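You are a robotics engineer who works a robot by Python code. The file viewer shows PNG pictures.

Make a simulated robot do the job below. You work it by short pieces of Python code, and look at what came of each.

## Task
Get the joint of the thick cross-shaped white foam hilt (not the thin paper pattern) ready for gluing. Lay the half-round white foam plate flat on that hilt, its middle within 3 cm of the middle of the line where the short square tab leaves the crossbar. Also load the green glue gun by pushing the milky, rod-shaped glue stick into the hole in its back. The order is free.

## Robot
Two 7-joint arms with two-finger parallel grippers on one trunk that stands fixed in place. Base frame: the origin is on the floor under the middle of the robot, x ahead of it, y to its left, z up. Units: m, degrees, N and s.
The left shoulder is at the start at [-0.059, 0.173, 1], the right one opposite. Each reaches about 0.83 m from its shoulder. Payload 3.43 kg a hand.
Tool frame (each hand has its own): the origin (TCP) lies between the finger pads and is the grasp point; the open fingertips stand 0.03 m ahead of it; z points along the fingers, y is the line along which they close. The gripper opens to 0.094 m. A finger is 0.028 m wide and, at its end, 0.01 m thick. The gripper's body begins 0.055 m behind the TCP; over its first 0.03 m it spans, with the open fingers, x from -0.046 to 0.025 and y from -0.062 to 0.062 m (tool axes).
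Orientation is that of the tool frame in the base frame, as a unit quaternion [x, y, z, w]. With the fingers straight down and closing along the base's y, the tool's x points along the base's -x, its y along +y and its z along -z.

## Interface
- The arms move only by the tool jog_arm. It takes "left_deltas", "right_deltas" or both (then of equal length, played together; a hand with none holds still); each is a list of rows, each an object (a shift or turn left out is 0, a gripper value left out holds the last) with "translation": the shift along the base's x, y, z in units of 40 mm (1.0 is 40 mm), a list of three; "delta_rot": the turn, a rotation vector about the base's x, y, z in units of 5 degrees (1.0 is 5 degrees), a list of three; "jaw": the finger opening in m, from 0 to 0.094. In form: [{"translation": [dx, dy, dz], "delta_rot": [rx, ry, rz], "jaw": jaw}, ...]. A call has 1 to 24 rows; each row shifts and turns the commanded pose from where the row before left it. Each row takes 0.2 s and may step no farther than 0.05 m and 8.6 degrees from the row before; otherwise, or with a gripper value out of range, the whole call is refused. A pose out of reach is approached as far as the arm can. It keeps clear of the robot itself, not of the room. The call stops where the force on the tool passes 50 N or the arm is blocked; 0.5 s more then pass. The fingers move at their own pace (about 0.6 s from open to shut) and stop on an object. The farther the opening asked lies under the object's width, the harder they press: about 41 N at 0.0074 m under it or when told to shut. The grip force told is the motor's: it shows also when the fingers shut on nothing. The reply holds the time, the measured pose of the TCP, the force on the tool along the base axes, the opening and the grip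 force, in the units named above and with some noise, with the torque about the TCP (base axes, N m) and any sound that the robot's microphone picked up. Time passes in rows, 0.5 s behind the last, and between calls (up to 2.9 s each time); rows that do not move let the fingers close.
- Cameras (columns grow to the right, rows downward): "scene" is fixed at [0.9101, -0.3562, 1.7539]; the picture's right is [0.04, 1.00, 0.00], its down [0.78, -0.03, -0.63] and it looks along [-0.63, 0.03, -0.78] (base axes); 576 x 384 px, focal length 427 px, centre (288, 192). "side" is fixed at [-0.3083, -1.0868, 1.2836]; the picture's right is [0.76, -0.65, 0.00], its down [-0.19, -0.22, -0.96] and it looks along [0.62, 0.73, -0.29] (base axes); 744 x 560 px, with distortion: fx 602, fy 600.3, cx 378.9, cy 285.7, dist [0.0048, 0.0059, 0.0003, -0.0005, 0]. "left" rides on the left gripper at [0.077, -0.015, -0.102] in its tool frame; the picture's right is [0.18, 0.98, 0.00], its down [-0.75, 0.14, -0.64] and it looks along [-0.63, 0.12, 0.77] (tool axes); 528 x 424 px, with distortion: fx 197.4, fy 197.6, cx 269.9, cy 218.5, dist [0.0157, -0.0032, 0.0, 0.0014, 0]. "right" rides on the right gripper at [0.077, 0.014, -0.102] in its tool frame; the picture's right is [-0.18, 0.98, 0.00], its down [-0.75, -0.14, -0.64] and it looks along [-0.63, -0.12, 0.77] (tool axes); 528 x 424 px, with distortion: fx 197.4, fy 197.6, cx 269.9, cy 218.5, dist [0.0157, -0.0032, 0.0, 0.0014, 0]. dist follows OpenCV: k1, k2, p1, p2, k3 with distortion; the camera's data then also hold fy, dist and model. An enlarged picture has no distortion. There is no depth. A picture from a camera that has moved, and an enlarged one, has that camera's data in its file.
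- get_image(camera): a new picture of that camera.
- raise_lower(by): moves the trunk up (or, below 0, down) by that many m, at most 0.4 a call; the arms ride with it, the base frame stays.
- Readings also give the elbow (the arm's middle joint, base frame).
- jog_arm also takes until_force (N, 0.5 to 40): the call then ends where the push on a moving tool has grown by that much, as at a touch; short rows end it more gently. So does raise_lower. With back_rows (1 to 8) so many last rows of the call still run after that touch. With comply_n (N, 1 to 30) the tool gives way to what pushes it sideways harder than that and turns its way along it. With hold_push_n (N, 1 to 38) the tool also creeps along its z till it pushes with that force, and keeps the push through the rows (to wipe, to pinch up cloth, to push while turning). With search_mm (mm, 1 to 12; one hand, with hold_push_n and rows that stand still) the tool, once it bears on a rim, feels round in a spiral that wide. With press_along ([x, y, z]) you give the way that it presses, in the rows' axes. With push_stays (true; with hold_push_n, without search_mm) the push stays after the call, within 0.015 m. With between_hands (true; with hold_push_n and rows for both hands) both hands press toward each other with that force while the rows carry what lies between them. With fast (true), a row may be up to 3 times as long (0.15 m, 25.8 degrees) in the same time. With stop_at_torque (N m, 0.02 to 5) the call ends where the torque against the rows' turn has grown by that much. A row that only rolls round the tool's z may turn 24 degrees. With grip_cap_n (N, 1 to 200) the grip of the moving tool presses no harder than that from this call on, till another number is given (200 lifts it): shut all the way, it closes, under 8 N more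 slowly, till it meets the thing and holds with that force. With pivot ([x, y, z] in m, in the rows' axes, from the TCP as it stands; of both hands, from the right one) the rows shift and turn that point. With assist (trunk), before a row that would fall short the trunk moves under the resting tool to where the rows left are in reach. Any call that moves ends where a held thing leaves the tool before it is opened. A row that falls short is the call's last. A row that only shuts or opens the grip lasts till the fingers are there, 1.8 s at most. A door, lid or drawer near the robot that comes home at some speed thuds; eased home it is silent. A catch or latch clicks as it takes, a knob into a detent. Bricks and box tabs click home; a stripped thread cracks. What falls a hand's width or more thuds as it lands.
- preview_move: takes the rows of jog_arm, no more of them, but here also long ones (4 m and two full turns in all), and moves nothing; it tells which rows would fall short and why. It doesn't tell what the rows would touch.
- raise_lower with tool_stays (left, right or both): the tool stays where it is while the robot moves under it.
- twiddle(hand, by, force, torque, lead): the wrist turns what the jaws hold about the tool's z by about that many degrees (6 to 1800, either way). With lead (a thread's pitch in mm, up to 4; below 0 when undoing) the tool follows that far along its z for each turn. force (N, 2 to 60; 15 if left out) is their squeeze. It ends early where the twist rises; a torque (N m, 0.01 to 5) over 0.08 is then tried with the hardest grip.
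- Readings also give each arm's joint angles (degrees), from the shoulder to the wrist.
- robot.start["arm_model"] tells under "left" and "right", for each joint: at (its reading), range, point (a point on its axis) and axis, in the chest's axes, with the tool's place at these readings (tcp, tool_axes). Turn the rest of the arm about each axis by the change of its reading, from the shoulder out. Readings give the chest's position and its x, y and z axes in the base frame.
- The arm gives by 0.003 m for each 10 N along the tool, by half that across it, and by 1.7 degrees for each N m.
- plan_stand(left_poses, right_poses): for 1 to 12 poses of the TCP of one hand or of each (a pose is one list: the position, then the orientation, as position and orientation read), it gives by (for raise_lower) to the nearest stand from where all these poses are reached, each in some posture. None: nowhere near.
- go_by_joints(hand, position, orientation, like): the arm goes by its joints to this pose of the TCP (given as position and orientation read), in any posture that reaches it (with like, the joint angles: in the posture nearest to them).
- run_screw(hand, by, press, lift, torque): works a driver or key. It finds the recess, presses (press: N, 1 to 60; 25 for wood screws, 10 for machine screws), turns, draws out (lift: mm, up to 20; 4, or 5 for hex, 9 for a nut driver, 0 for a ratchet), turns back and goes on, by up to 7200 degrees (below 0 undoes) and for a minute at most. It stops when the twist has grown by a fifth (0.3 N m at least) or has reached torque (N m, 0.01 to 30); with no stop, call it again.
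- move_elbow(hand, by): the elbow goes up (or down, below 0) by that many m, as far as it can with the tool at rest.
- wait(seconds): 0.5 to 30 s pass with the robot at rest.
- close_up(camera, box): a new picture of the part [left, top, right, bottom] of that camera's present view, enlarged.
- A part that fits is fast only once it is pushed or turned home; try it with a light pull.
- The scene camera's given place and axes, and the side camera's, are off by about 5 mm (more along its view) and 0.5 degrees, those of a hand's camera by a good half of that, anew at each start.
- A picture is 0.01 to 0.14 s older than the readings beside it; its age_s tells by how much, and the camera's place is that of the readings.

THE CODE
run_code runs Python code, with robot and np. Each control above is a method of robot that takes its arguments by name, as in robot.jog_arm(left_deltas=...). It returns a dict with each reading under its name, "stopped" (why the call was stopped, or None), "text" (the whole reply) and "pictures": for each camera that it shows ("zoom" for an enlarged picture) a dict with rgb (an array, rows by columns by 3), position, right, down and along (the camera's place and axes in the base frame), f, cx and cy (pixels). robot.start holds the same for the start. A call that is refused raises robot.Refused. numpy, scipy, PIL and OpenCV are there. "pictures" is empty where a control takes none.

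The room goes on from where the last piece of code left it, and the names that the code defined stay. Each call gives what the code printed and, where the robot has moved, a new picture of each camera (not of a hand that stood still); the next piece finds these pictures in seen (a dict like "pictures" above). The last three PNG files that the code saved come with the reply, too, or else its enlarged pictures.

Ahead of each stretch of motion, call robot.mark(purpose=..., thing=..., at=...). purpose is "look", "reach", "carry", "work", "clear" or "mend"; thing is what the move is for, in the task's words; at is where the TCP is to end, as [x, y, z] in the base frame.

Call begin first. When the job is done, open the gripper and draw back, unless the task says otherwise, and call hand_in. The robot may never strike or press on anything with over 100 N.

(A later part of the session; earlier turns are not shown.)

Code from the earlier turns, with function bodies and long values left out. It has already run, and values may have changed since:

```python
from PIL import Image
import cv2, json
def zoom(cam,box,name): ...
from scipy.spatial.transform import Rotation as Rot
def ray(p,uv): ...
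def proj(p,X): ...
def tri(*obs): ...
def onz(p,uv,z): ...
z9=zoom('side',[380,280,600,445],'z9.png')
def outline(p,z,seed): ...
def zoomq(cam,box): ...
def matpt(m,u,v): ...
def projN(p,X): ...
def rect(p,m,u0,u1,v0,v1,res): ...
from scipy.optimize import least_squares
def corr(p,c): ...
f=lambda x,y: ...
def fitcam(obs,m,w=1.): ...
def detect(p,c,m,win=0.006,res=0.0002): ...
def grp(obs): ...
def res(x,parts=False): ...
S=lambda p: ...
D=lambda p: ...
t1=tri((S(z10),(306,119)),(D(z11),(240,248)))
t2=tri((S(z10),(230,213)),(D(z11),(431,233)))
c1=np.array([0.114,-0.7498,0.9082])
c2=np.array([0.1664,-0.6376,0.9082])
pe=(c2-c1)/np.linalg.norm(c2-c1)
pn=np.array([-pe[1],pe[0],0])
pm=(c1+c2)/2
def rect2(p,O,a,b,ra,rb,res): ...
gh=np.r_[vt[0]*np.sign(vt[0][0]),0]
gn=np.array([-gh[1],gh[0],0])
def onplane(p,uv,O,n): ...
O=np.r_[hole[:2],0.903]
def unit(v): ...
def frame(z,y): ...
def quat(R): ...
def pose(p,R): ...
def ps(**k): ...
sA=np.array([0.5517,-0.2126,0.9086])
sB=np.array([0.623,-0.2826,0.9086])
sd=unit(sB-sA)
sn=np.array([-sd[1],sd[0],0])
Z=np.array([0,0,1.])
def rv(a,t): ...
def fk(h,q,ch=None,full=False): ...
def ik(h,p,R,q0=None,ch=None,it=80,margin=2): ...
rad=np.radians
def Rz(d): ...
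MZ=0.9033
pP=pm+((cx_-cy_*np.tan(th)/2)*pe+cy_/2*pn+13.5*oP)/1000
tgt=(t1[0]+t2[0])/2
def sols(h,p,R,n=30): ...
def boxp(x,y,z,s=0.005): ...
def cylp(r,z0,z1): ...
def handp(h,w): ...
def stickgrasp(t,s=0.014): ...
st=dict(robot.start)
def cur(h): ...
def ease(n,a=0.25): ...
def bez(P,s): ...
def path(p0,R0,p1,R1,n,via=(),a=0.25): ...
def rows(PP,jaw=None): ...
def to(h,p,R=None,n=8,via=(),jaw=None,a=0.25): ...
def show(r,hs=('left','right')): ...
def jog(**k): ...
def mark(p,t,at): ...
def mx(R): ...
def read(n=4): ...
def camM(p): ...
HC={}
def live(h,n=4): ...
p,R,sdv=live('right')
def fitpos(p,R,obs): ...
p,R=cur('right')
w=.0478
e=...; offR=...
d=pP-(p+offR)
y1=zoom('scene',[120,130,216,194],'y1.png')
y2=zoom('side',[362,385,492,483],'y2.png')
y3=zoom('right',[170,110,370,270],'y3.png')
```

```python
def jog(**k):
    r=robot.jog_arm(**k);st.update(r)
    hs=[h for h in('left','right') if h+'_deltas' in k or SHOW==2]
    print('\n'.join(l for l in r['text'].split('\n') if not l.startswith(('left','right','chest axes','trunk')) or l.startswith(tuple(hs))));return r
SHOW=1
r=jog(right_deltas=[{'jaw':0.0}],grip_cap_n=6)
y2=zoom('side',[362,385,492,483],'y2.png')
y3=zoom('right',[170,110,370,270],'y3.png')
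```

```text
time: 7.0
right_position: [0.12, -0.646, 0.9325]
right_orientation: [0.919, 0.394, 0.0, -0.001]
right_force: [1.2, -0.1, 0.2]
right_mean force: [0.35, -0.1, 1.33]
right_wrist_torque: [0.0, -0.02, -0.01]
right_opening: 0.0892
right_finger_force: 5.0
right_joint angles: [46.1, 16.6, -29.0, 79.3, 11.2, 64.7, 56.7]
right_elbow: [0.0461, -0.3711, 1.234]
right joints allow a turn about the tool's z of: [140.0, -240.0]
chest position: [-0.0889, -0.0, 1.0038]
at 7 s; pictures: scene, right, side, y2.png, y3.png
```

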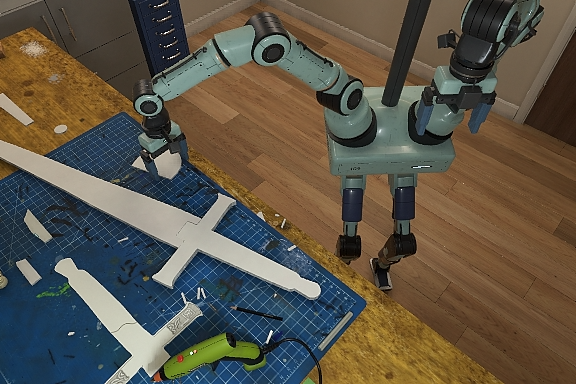

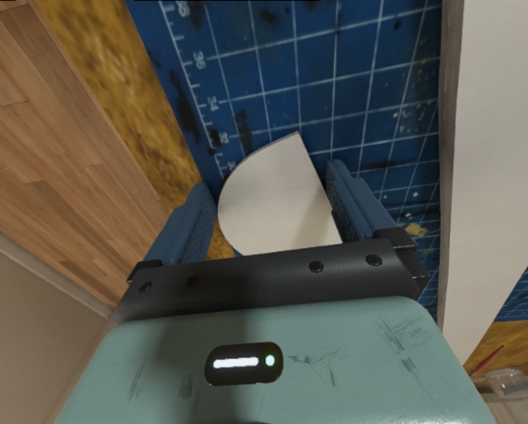

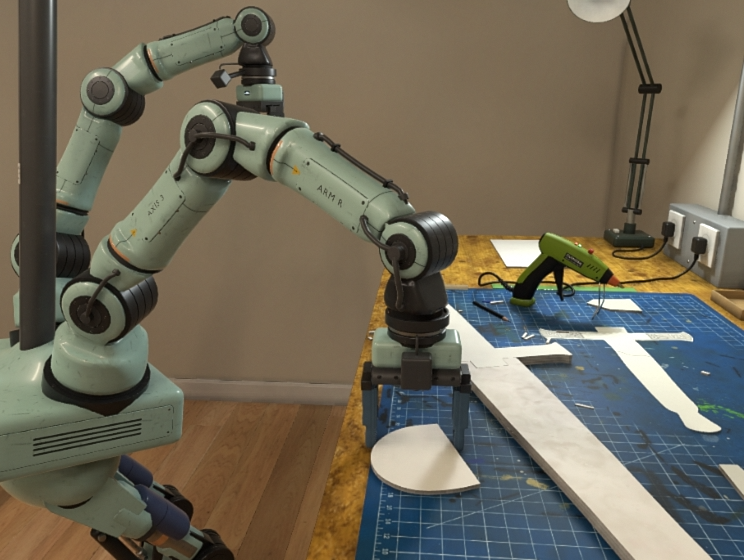

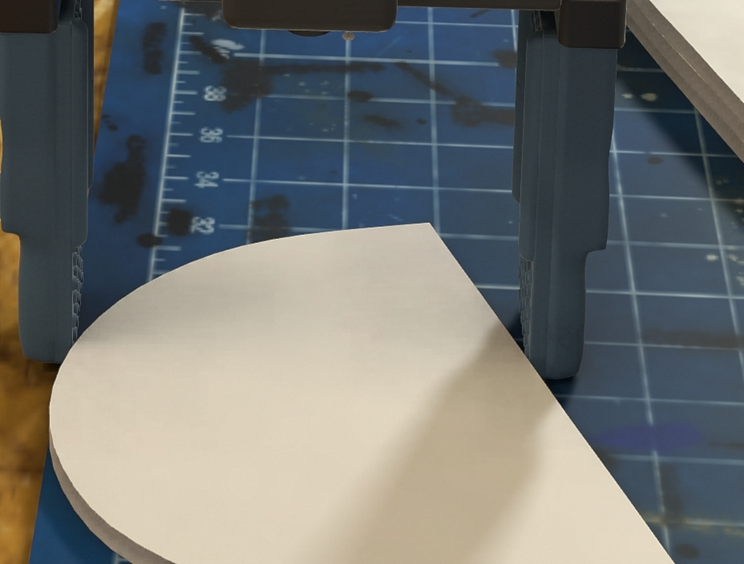

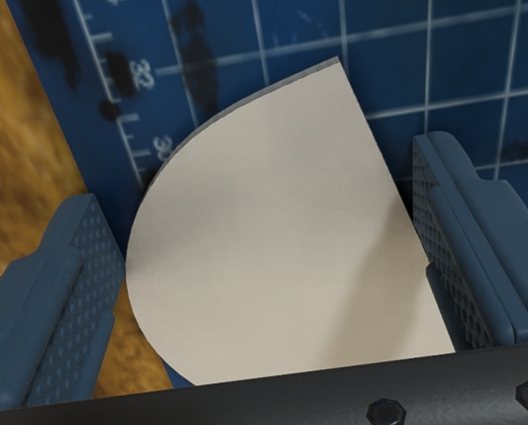

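```python
p,R=cur('right')
cb=unit(t2[0]-t1[0]);hd=np.array([-cb[1],cb[0],0]);print(hd)
pc=pm+0.0455*pn-0.001*pe
dP=tgt+0.004*hd-pc;dP[2]=0.0147
pPl=p+dP
r2=to('right',pPl+[0,0,0.008],n=16,via=[p+[0,0,0.075],pPl+[0,0,0.065]]);print(mx(r2),pPl)
print(robot.preview_move(right_deltas=r2)['text'])
mark('carry','half-round white foam plate',pPl)
r=jog(right_deltas=r2,grip_cap_n=8)
y2=zoom('side',[425,305,555,403],'y2.png')
y1=zoom('scene',[140,195,248,267],'y1.png')
```

```text
[0.5004 0.8658 0.    ]
(np.float64(0.026), np.float64(0.0)) [ 0.3673 -0.532   0.9472]
every row is in reach
time: 10.3
right_position: [0.3425, -0.5406, 0.9817]
right_orientation: [0.919, 0.394, 0.001, -0.001]
right_force: [0.6, 0.4, 0.6]
right_wrist_torque: [-0.03, -0.01, -0.01]
right_opening: 0.0716
right_finger_force: 0.1
right_joint angles: [21.6, 25.2, -23.6, 58.5, 0.8, 78.4, 90.8]
right_elbow: [0.1242, -0.3396, 1.2108]
right joints allow a turn about the tool's z of: [90.0, -280.0]
chest position: [-0.0889, -0.0, 1.0038]
stopped in row 13 (right hand): the held thing left the tool; the commanded pose is now the measured one
at 12 s; pictures: scene, right, side, y2.png, y1.png
```

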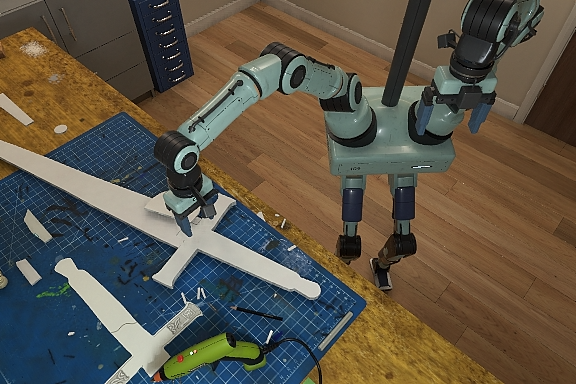

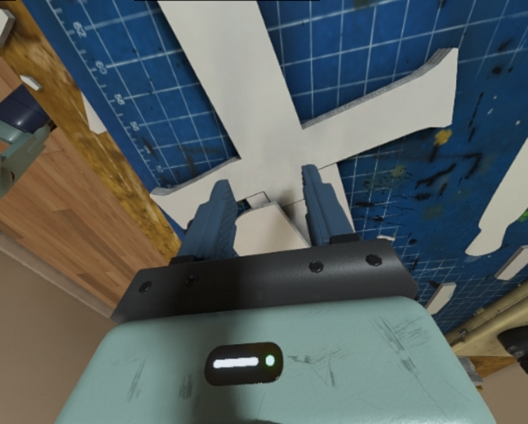

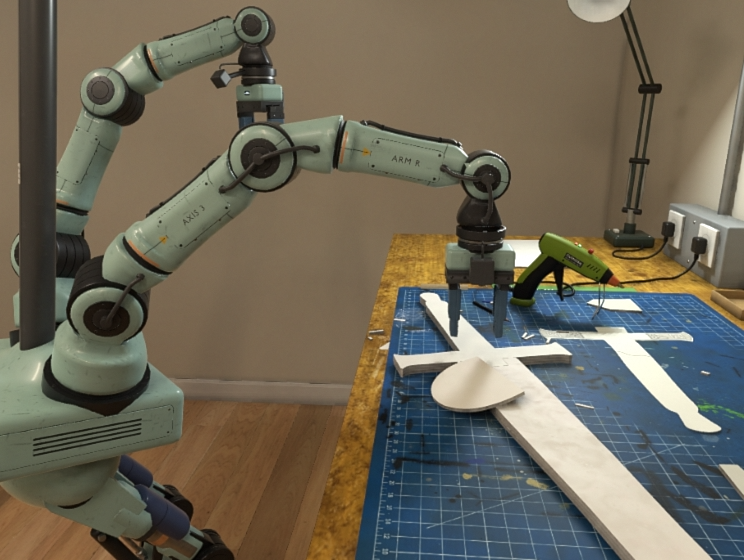

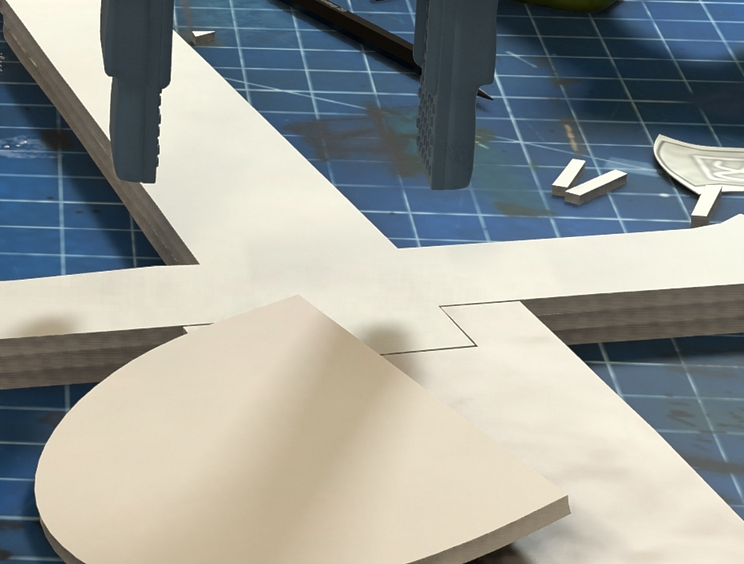

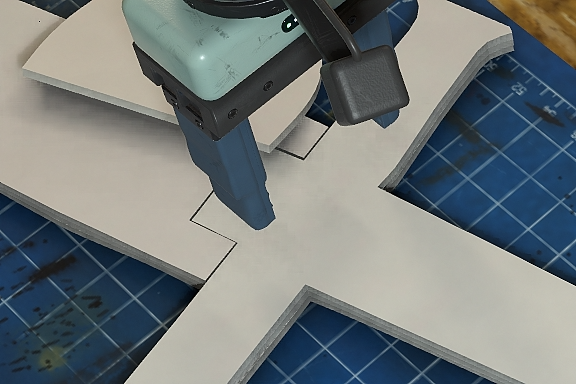

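```python
y2=zoom('side',[420,335,544,428],'y2.png')
y1=zoom('scene',[135,180,231,244],'y1.png')
y3=zoom('right',[190,140,340,260],'y3.png')
```

```text
at 15 s; pictures: y2.png, y1.png, y3.png
```

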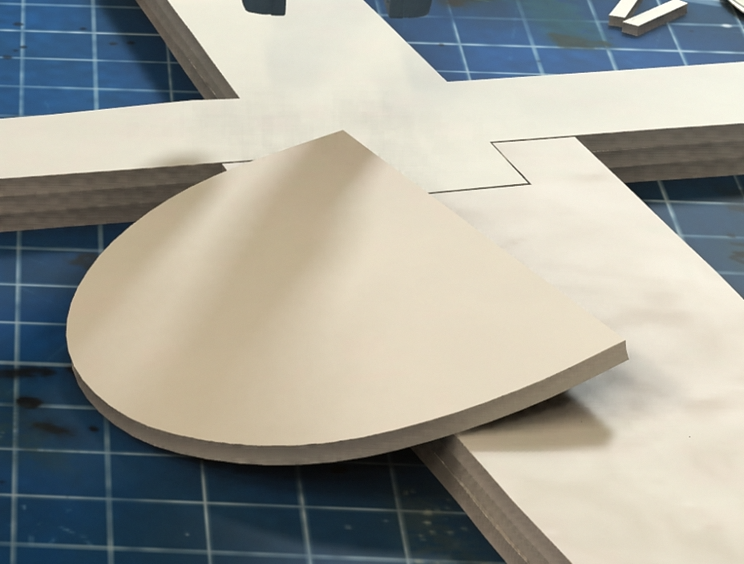

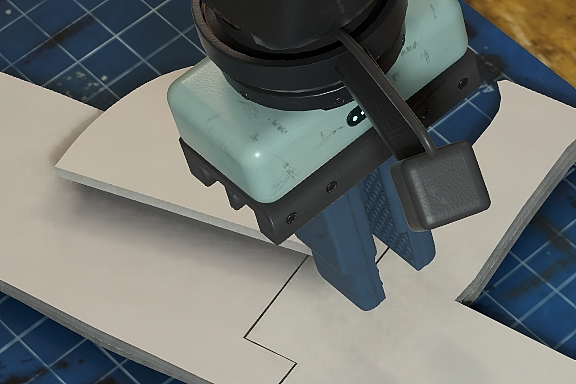

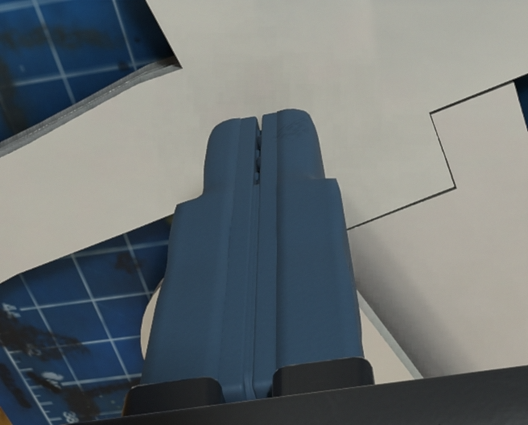

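```python
yy=zoomq('scene',[140,195,248,267])
k1=tri((S(y1),(55,167)),(D(y2),(626,341)));k2=tri((S(yy),(270,146)),(D(y2),(343,130)));print(k1,k2,np.linalg.norm(k1[0]-k2[0]))
k1=k1[0];k2=k2[0]
prof=np.array([(-62,0),(-63.5,20),(-63,40),(-60,55),(-55,68),(-50,75.5),(-45,81),(-40,85.3),(-35,89),(-30,92),(-25,94.4),(-20,96),(-10,98),(0,98),(10,96.8),(20,94),(25,91.7),(30,89),(35,85.7),(40,81.7),(45,77),(50,71.2),(55,63.6),(60,53),(63.5,38),(64,20),(62,0)])/1000
e_=unit(k2-k1);n0=unit(np.cross(Z,e_));u0=np.cross(e_,n0)
for t in(12,14,15,16,17,18,20):
    n_=n0*np.cos(rad(t))-u0*np.sin(rad(t));PO=(k1+k2)/2+prof[:,:1]*e_+prof[:,1:]*n_;uv=projN(D(y2),PO);print(t,PO[:,2].min(),uv[:,0].min(),uv[:,1].max())
HZ=0.9177
for nm,uv in dict(bladeL0=(222,163),bladeL1=(570,562),bladeR0=(576,137),bladeR1=(743,300),cross=(0,180),tab=(491,142)).items():print(nm,onz(D(y2),uv,HZ))
print('cross end',onz(D(z9),(75,300),HZ),onz(D(z9),(46,255),HZ),t2)
```

```text
(array([ 0.2776, -0.6815,  0.9324]), [0.2, 0.2]) (array([ 0.3227, -0.5652,  0.9292]), [0.2, 0.2]) 0.12469326443005149
12 0.9104382976630494 63.25707893957539 438.4410438329447
14 0.9071142429943786 66.03636940955445 449.20228592046413
15 0.9054588703739096 67.59404369997313 454.5125673735627
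16 0.903811221397697 69.2425282042918 459.88079686786597
17 0.90217179795558 70.9672613825908 465.44623871675054
18 0.9005410994318206 72.79818545861357 470.95532938107925
20 0.8973078612366411 76.77531262842692 481.7977427515838
bladeL0 [ 0.3054 -0.5426  0.9177]
bladeL1 [ 0.2168 -0.715   0.9177]
bladeR0 [ 0.3844 -0.5886  0.9177]
bladeR1 [ 0.3393 -0.6692  0.9177]
cross [ 0.2569 -0.5148  0.9177]
tab [ 0.3658 -0.5769  0.9177]
cross end [ 0.2296 -0.5064  0.9177] [ 0.252  -0.4628  0.9177] (array([ 0.3653, -0.5772,  0.9177]), [0.1, 0.1])
at 15 s; pictures: 144_zoom.png
```

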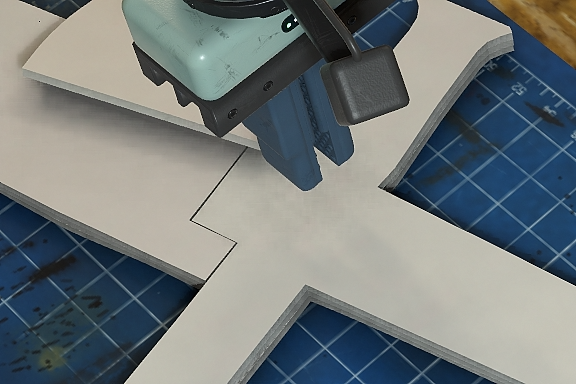

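```python
t=13.7;n_=n0*np.cos(rad(t))-u0*np.sin(rad(t));km=(k1+k2)/2
pf=np.vstack([np.linspace(a,c,20) for a,c in zip(prof[:-1],prof[1:])]);PO=km+pf[:,:1]*e_+pf[:,1:]*n_
com=km+0.0425*n_;print('com',com,(com-tgt)@cb,(com-tgt)@hd)
xh=Rz(16)@[1,0,0];RS=frame(-Z,np.cross(-Z,xh));print(RS)
cc=km+0.034*n_;loc=(PO-cc)@RS
cont=[]
for s_ in(-1,1):
    m=(np.abs(loc[:,1]-s_*0.018)<0.001)&(loc[:,0]<0);cont.append(loc[m,0].mean());print(loc[m,0].mean(),PO[m].mean(0))
pS=cc+(min(cont)-0.0135-0.005)*xh;pS[2]=MZ+0.0315
print('start',pS,'outer corner in sword frame',(pS+RS@[.014,.028,0]-tgt)@cb,(pS+RS@[.014,.028,0]-tgt)@hd)
p,R=cur('right');oR=np.array([0.0015,-0.001,0.0008])
r3=to('right',pS-oR,RS,12,via=[pS+[0,0,0.05],pS+[0,0,0.05]],jaw=0.036);print(mx(r3))
mark('mend','half-round white foam plate',pS)
r=jog(right_deltas=r3)
y2=zoom('side',[395,325,555,445],'y2.png')
y3=zoom('right',[150,60,390,252],'y3.png')
```

```text
com [ 0.2615 -0.6087  0.9208] -0.04923874483729742 -0.07917228966904233
[[ 0.9613  0.2756 -0.    ]
 [ 0.2756 -0.9613 -0.    ]
 [-0.      0.     -1.    ]]
-0.06109691239856273 [ 0.2056 -0.6112  0.9088]
-0.06166965207464604 [ 0.215  -0.646   0.9148]
start [ 0.1922 -0.6337  0.9348] outer corner in sword frame -0.06685491990589623 -0.14491309743246003
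(np.float64(0.023), np.float64(3.4))
time: 17.6
right_position: [0.1906, -0.6332, 0.9326]
right_orientation: [0.991, 0.137, 0.001, -0.001]
right_force: [-0.5, -0.2, 1.2]
right_wrist_torque: [-0.03, 0.01, -0.01]
right_opening: 0.0359
right_finger_force: 0.2
right_joint angles: [37.0, 21.1, -31.6, 72.6, 11.1, 67.6, 95.6]
right_elbow: [0.0787, -0.3694, 1.2214]
right joints allow a turn about the tool's z of: [100.0, -280.0]
chest position: [-0.0889, 0.0001, 1.0038]
at 18 s; pictures: scene, right, side, y2.png, y3.png
```

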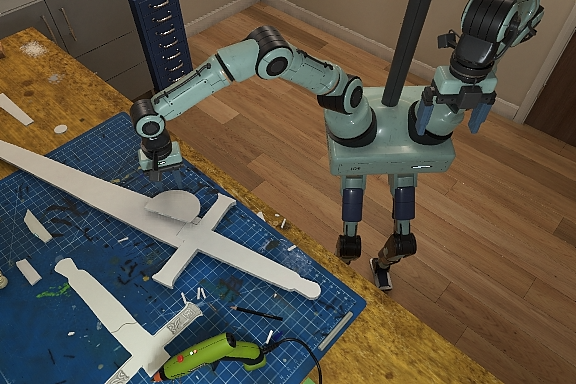

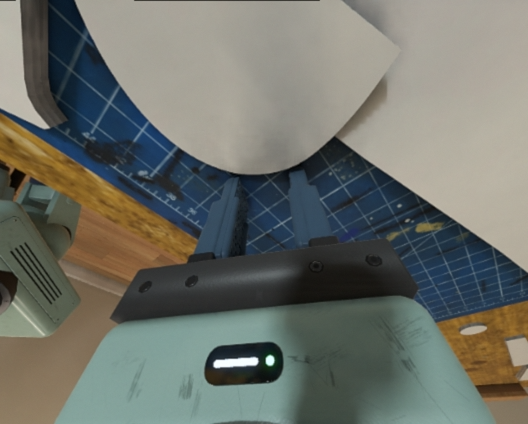

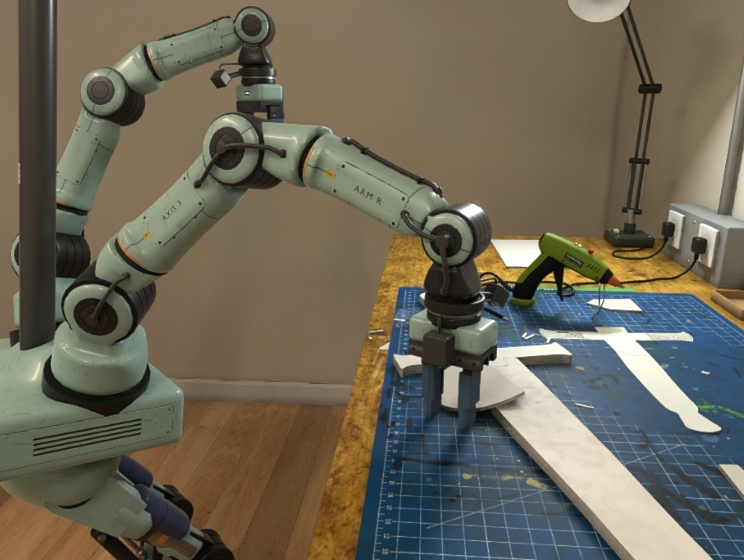

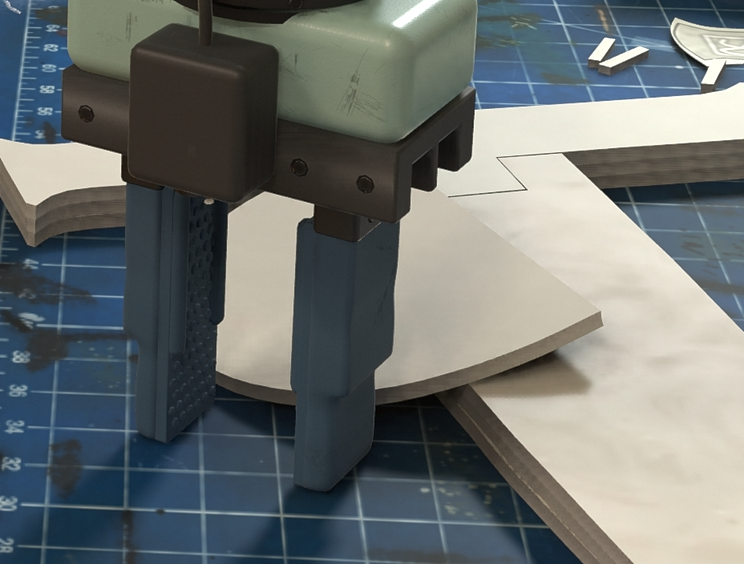

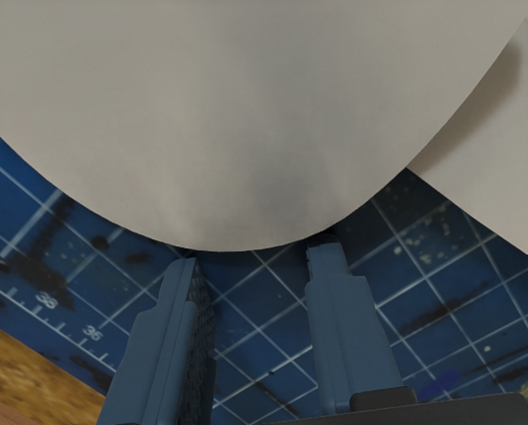

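```python
ph=Rz(24)@[1,0,0]
def rowsd(L,jaw=None):return [dict(translation=(np.array(d)/0.04).tolist(),**({} if jaw is None else {'jaw':jaw})) for d in L]
pEnd=pS+0.005*ph+(tgt+0.003*hd-com)*[1,1,0];pEnd[2]=HZ+0.031
mark('mend','half-round white foam plate',pEnd)
r=jog(right_deltas=rowsd([(ph*a+Z*c)/1000 for a,c in[(4,.6),(6,.4),(6,0),(6,.2),(5,.6),(4,1.6),(2.5,3),(2,3.3),(1.5,3.3),(1.5,2.6)]]),until_force=4)
y2=zoom('side',[405,325,565,445],'y2.png')
y3=zoom('right',[150,60,390,252],'y3.png')
```

```text
time: 20.1
right_position: [0.2265, -0.6192, 0.9482]
right_orientation: [0.991, 0.137, 0.001, -0.001]
right_force: [-0.5, -0.1, -0.3]
right_wrist_torque: [0.01, 0.03, -0.02]
right_opening: 0.0359
right_finger_force: 0.0
right_joint angles: [32.7, 21.7, -31.4, 68.9, 9.3, 70.8, 101.2]
right_elbow: [0.0872, -0.3598, 1.217]
right joints allow a turn about the tool's z of: [90.0, -290.0]
chest position: [-0.0889, -0.0, 1.0038]
at 20 s; pictures: scene, right, side, y2.png, y3.png
```

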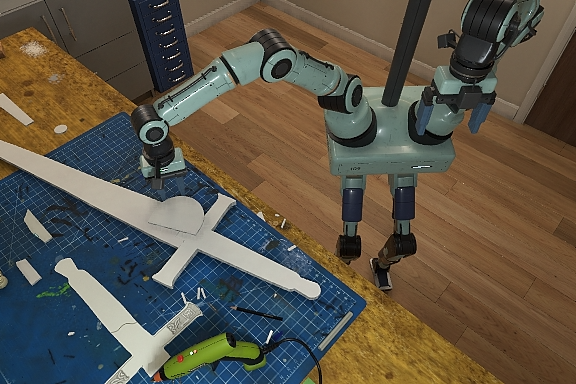

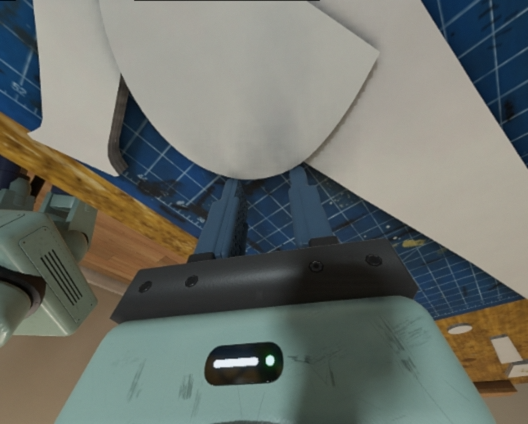

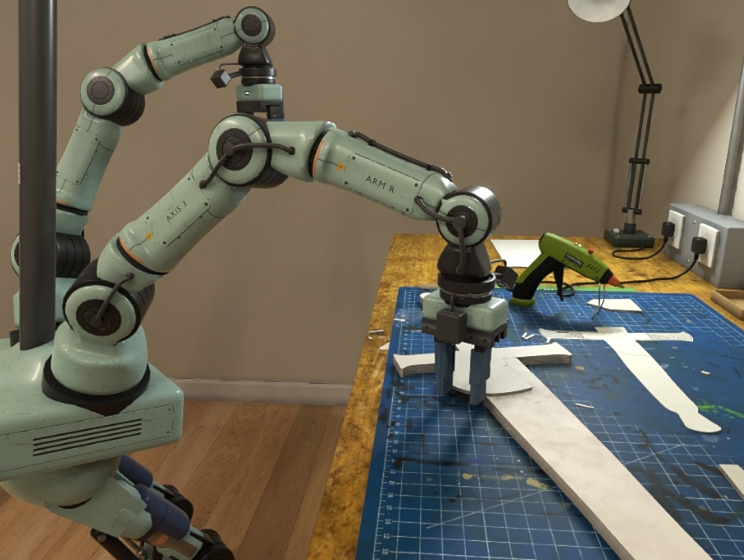

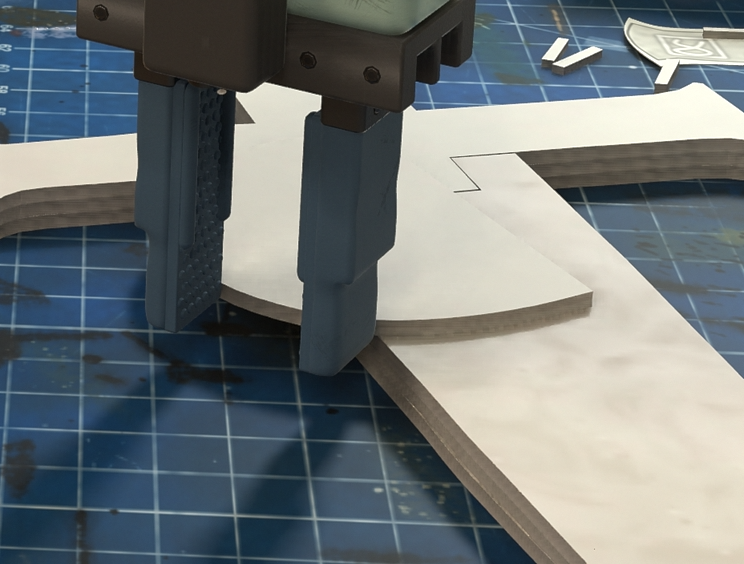

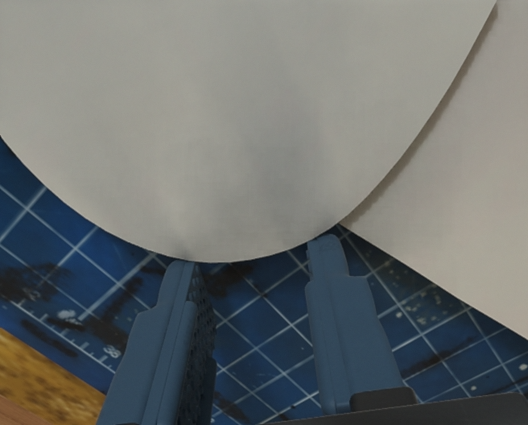

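```python
y1=zoom('scene',[130,175,226,239],'y1.png')
p,R=cur('right');w=0.0188
for s_ in(-1,1):
    print(projN(D(y2),p+R@[-.0135,s_*w,.03]),projN(S(y1),p+R@[.0135,s_*w,.03]))
```

```text
[169.9957 334.4542] [313.7913 128.9221]
[293.0848 370.936 ] [223.4788 150.8548]
at 20 s; pictures: y1.png
```

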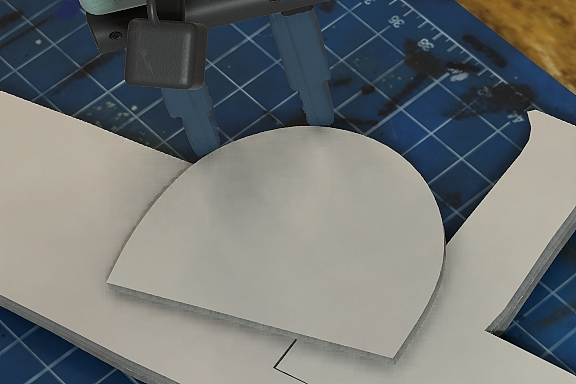

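```python
k1,e=tri((S(y1),(107,283)),(D(y2),(592,291)));k2=onz(S(y1),(393,359),k1[2]-0.0005);print(k1,e,k2,np.linalg.norm(k2-k1))
e_=unit(k2-k1);n_=np.cross(Z,e_);com=(k1+k2)/2+0.0455*n_;print(com,tgt-com)
off,e=fitpos(p,R,[(D(y2),(175,332),[-.0135,-w,.03]),(D(y2),(299,369),[-.0135,w,.03]),(S(y1),(220,146),[.0135,w,.027])]);print(off,e,'tip z',p[2]+off[2]-0.03)
```

```text
[ 0.3132 -0.669   0.9224] [0.0, 0.0] [ 0.3533 -0.5518  0.9219] 0.12391098259081394
[ 0.2902 -0.5957  0.9221] [ 0.0536  0.0309 -0.0045]
[ 0.0009 -0.001   0.0008] [-0.1  0.2 -0.9 -0.4 -1.3  0.9] tip z 0.9190049769258514
at 20 s; pictures: none, as the robot has not moved
```

```python
d=(tgt+0.003*hd-com)*[1,1,0]+0.001*ph+[0,0,-0.0003]
r=jog(right_deltas=to('right',p+d,n=14,a=0.15),until_force=4)
y1=zoom('scene',[145,195,241,259],'y1.png')
y2=zoom('side',[435,315,575,420],'y2.png')
```

```text
time: 23.6
right_position: [0.2828, -0.5862, 0.9494]
right_orientation: [0.991, 0.137, 0.001, -0.001]
right_force: [-0.1, 1.2, -0.3]
right_wrist_torque: [0.0, -0.02, 0.03]
right_opening: 0.0359
right_finger_force: 0.1
right_joint angles: [25.6, 23.6, -30.8, 66.7, 6.9, 71.7, 109.8]
right_elbow: [0.1062, -0.3509, 1.2182]
right joints allow a turn about the tool's z of: [70.0, -300.0]
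chest position: [-0.0889, -0.0, 1.0038]
at 24 s; pictures: scene, right, side, y1.png, y2.png
```

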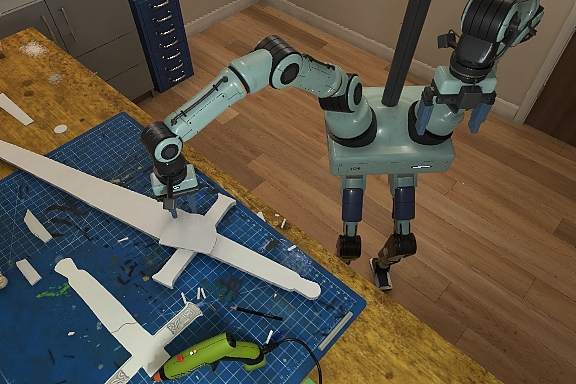

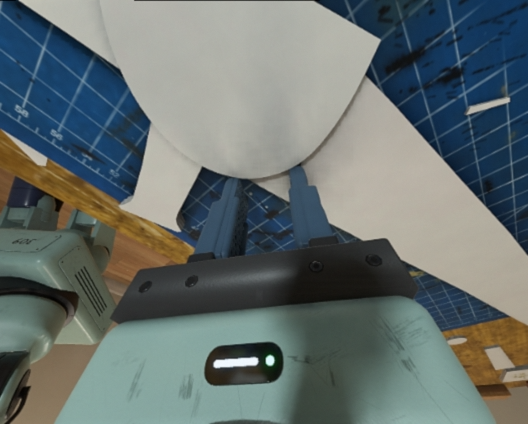

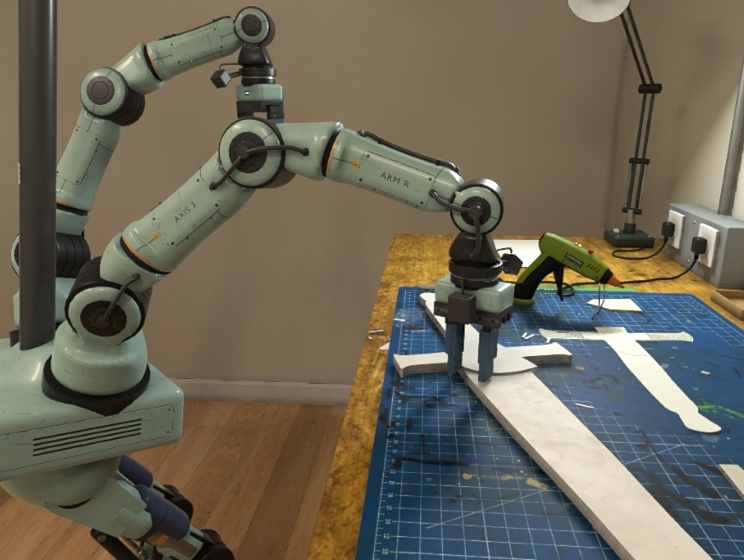

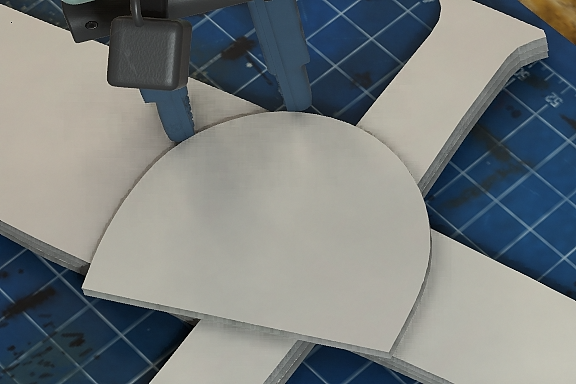

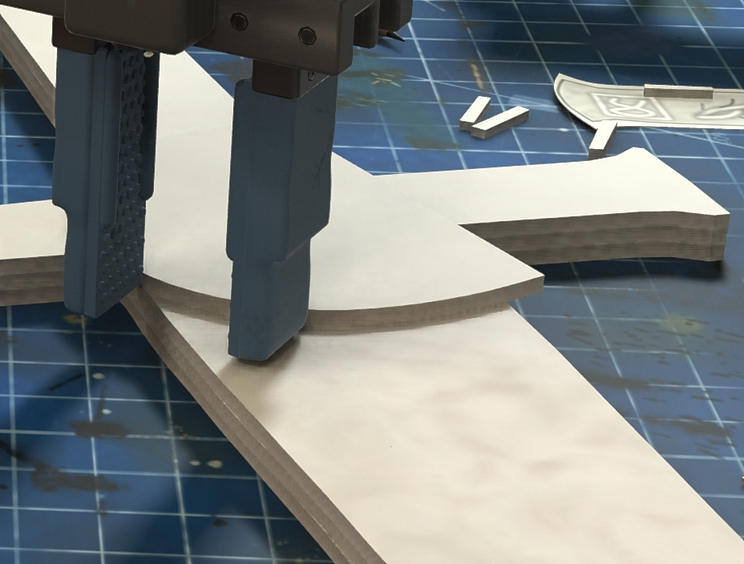

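```python
k1,e=tri((S(y1),(82,289)),(D(y2),(543,275)));k2=onz(S(y1),(391,353),k1[2]);print(k1,e,k2,np.linalg.norm(k2-k1))
e_=unit(k2-k1);n_=np.cross(Z,e_);com=(k1+k2)/2+0.0455*n_;print('middle',com,com-tgt)
b=np.cos(rad(57))*gh+np.sin(rad(57))*Z;y0=np.sin(rad(57))*gh-np.cos(rad(57))*Z
C=O-0.011*gh+0.061*Z
zG=Rz(-9)@(gn*np.cos(rad(11))-b*np.sin(rad(11)));RG=frame(zG,Rz(-9)@y0);pG=C-0.012*zG
W=handp('right',0.052)@RG.T+pG;print('lowest',W[W[:,2].argmin()],'lowest near hilt',W[W[:,0]<0.5][:,2].min(),pG)
p,R=cur('right')
pUp=p-0.008*ph+0.04*Z
PA=path(p,R,pUp,R,4,via=[p-0.008*ph+0.002*Z],a=0.2)
pre=pG-0.05*zG
PB=path(pUp,R,pre,RG,19,via=[pUp+[0.03,0.02,0.07],pre-0.09*zG+0.03*Z])
print(mx(rows(PB)),[round((handp('right',0.052)@R_.T+p_)[:,2].min(),3) for p_,R_ in PB])
print(robot.preview_move(right_deltas=rows(PA)+rows(PB)+rows([(pre,RG),(pG,RG)]))['text'])
pL,RL=stickgrasp(46.5,0.013);print(pL)
pl,Rl=cur('left');preL=pL+0.02*Z-0.008*sd
PL=path(pl,Rl,preL,RL,19,via=[preL+0.12*Z-0.06*sd])
print(mx(rows(PL)),robot.preview_move(left_deltas=rows(PL)+rows([(preL,RL),(pL,RL)]))['text'])
```

```text
[ 0.3733 -0.634   0.9224] [0.1, 0.1] [ 0.4061 -0.5134  0.9224] 0.12491898384803403
middle [ 0.3458 -0.5617  0.9224] [0.002  0.0031 0.0048]
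lowest [ 0.5664 -0.4337  0.9238] lowest near hilt 0.9447133986206615 [ 0.6302 -0.4319  0.9659]
(np.float64(0.025), np.float64(6.1)) [np.float64(0.959), np.float64(0.961), np.float64(0.967), np.float64(0.975), np.float64(0.982), np.float64(0.987), np.float64(0.988), np.float64(0.988), np.float64(0.986), np.float64(0.983), np.float64(0.979), np.float64(0.974), np.float64(0.969), np.float64(0.963), np.float64(0.957), np.float64(0.95), np.float64(0.944), np.float64(0.939), np.float64(0.934), np.float64(0.932)]
every row is in reach
[ 0.5523 -0.2132  0.9346]
(np.float64(0.029), np.float64(4.5)) every row is in reach
at 24 s; pictures: scene, side
```

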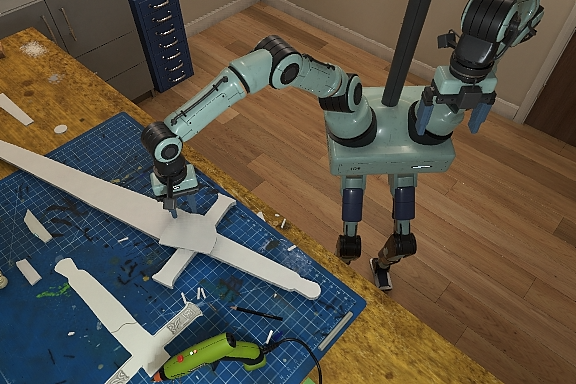

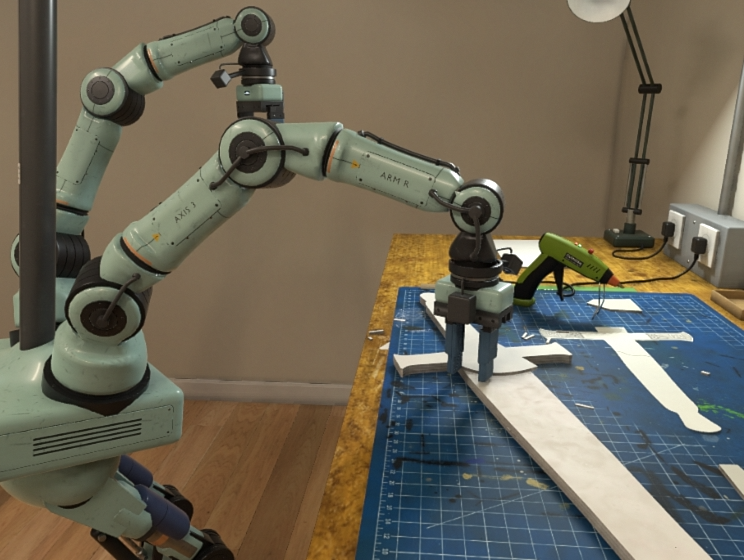

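```python
mark('clear','half-round white foam plate',pUp)
r=jog(right_deltas=rows(PA))
preL=pL+0.016*Z-0.004*sd
PL=path(pl,Rl,preL,RL,16,via=[preL+0.12*Z-0.05*sd]);print(mx(rows(PL)))
mark('reach','glue stick',pL)
r=jog(left_deltas=rows(PL,jaw=0.03))
y1=zoom('scene',[300,275,408,347],'y1.png')
y2=zoom('side',[365,225,489,318],'y2.png')
y3=zoom('left',[190,130,350,258],'y3.png')
```

```text
time: 25.0
right_position: [0.2735, -0.5886, 0.9895]
right_orientation: [0.991, 0.137, 0.001, -0.001]
right_force: [0.5, -0.5, 0.0]
right_wrist_torque: [0.03, 0.0, -0.01]
right_opening: 0.0359
right_finger_force: 0.1
right_joint angles: [25.6, 21.4, -31.3, 62.5, 6.2, 77.8, 109.4]
right_elbow: [0.099, -0.347, 1.2241]
right joints allow a turn about the tool's z of: [70.0, -290.0]
chest position: [-0.0889, -0.0, 1.0038]
(np.float64(0.035), np.float64(5.3))
time: 28.8
left_position: [0.5504, -0.2114, 0.949]
left_orientation: [0.347, 0.851, -0.148, 0.366]
left_force: [0.2, -0.3, 0.5]
left_wrist_torque: [0.0, -0.01, 0.01]
left_opening: 0.0296
left_finger_force: 0.0
left_joint angles: [-31.5, 58.0, 4.3, 55.3, -21.9, 26.5, -5.8]
left_elbow: [0.2144, 0.0757, 1.1452]
left joints allow a turn about the tool's z of: [180.0, -220.0]
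chest position: [-0.0889, -0.0, 1.0038]
at 29 s; pictures: scene, right, left, side, y1.png, y2.png, y3.png
```

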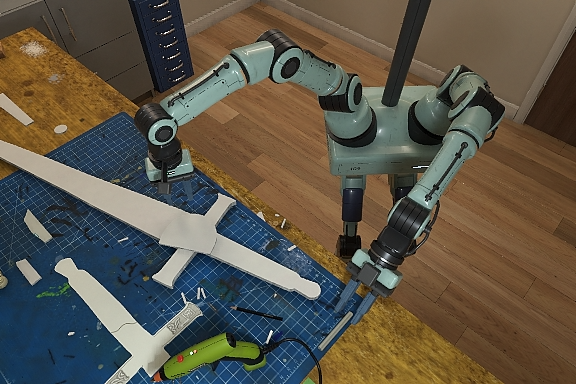

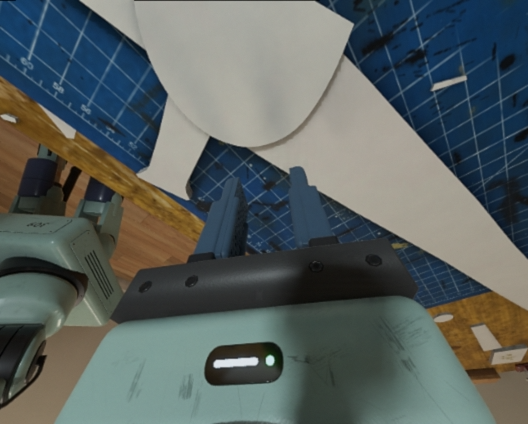

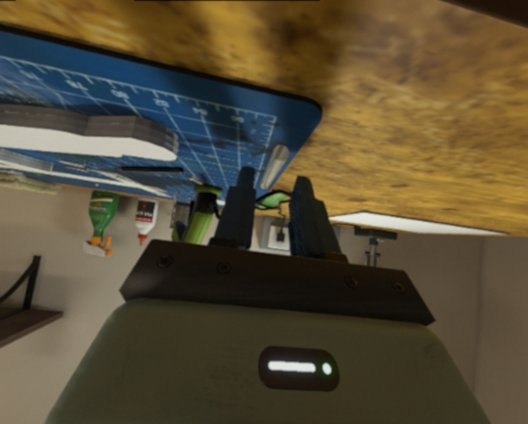

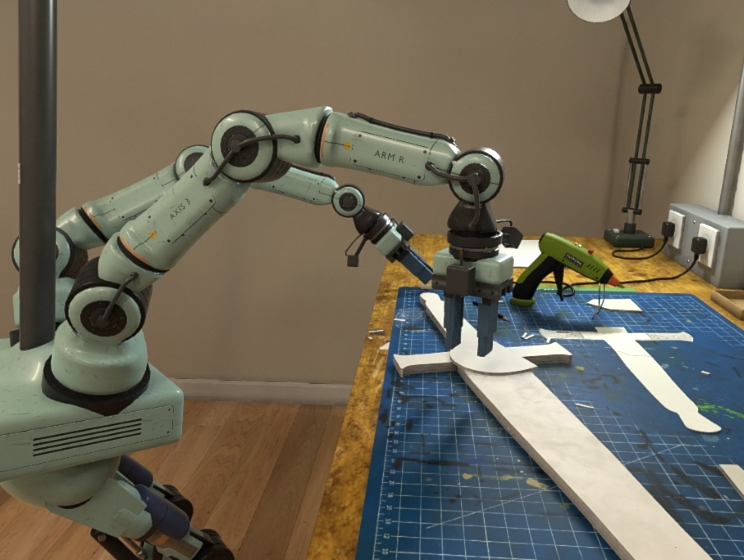

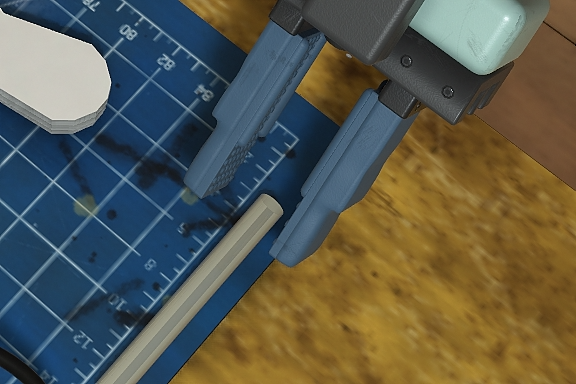

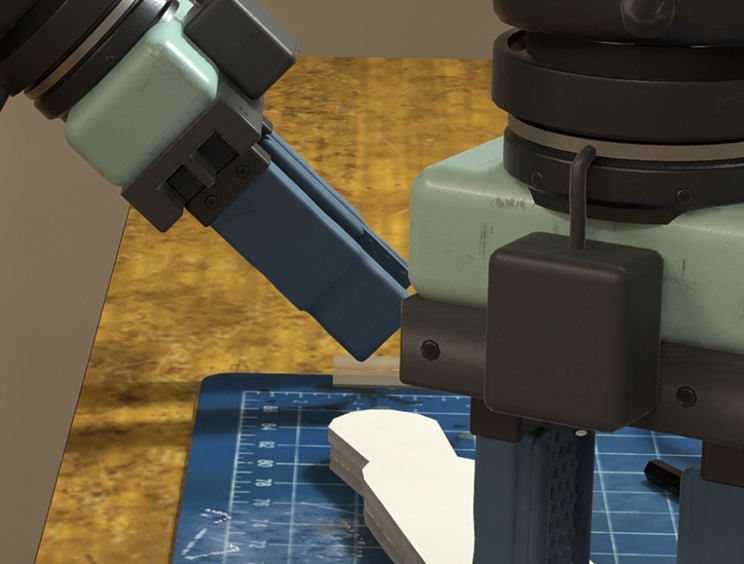

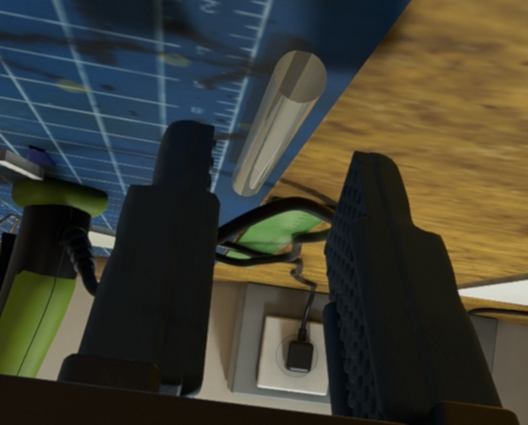

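```python
p,R=cur('left');w=0.0156
offL,e=fitpos(p,R,[(S(y1),(200,198),[-.0135,-w,.03]),(S(y1),(272,256),[-.0135,w,.03]),(D(y2),(361,362),[.0135,-.021,.03])]);print(offL,e)
low=p+offL+R@[.0135,0,.03];print('low corner rel stick',(low-sA)@sd,(low-sA)@sn,low[2]-MZ)
print([projN(y3,p+R@X) for X in([.0135,-w,.03],[.0135,w,.03])],projN(y3,sA-offL),projN(y3,sB-offL))
print(np.degrees(Rot.from_matrix(RL@R.T).as_rotvec()))
```

```text
[-0.0001  0.0015 -0.    ] [ 2.8  2.1 -2.8 -2.  -0.  -0.1]
low corner rel stick 0.009531031431587947 0.001065468565760013 0.015221389908945171
[array([201.349 , 126.9977]), array([341.1782, 150.9399])] [279.8502  78.034 ] [237.3177 184.0359]
[-0.0903  0.0803 -0.1578]
at 29 s; pictures: none, as the robot has not moved
```

```python
r=jog(left_deltas=to('left',p+0.001*sd-0.0005*sn-0.0147*Z,n=5),until_force=4)
y2=zoom('side',[365,225,489,318],'y2.png')
y3=zoom('left',[190,130,350,258],'y3.png')
```

```text
time: 30.2
left_position: [0.5509, -0.2101, 0.9373]
left_orientation: [0.347, 0.85, -0.148, 0.367]
left_force: [0.1, 0.8, 0.3]
left_wrist_torque: [-0.02, -0.02, 0.02]
left_opening: 0.0296
left_finger_force: 0.0
left_joint angles: [-31.2, 58.9, 4.0, 55.8, -22.1, 24.8, -5.7]
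left_elbow: [0.215, 0.0732, 1.1414]
left joints allow a turn about the tool's z of: [190.0, -220.0]
chest position: [-0.0889, -0.0, 1.0038]
at 30 s; pictures: scene, left, side, y2.png, y3.png
```

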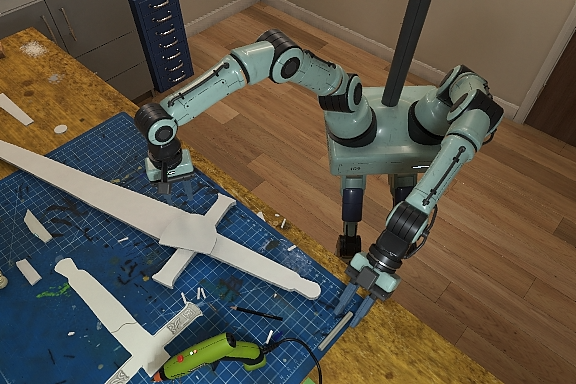

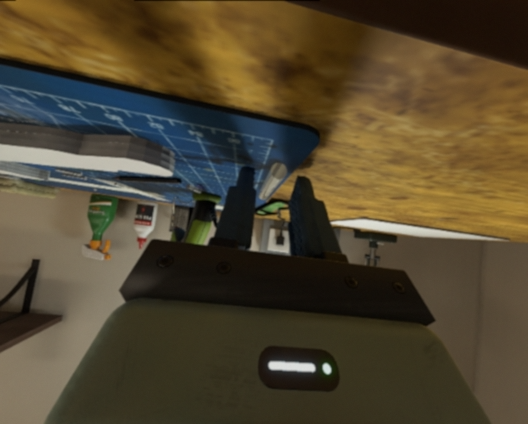

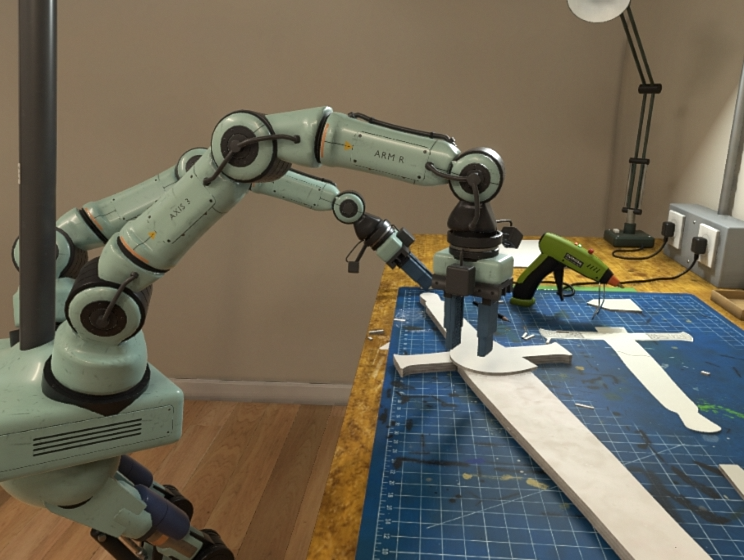

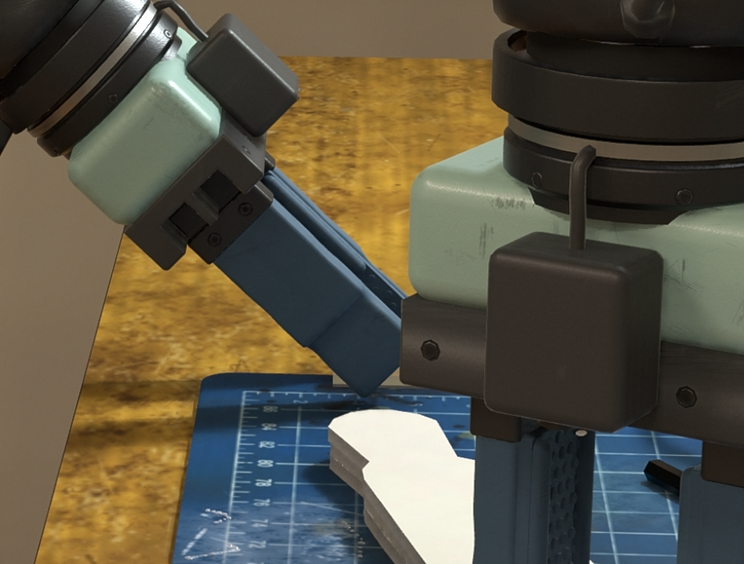

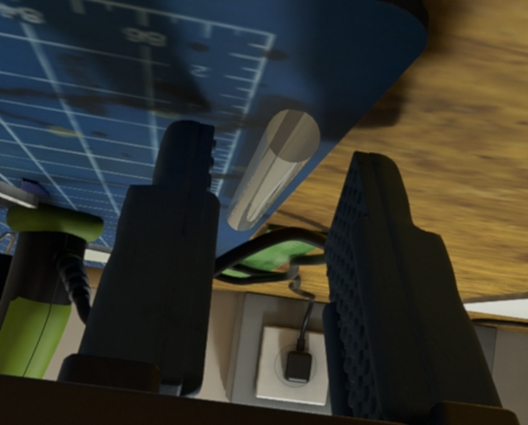

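```python
r=jog(left_deltas=rowsd([[0,0,-0.001]]*3),until_force=2.5)
y3=zoom('left',[190,130,350,258],'y3.png')
```

```text
time: 31.0
left_position: [0.551, -0.2114, 0.9333]
left_orientation: [0.347, 0.85, -0.148, 0.367]
left_force: [0.5, 0.6, 1.5]
left_wrist_torque: [-0.01, 0.0, 0.02]
left_opening: 0.0296
left_finger_force: 0.1
left_joint angles: [-31.1, 59.1, 3.9, 56.0, -22.1, 24.5, -5.6]
left_elbow: [0.217, 0.0743, 1.1425]
left joints allow a turn about the tool's z of: [190.0, -220.0]
chest position: [-0.089, -0.0, 1.0038]
at 31 s; pictures: scene, side, y3.png
```

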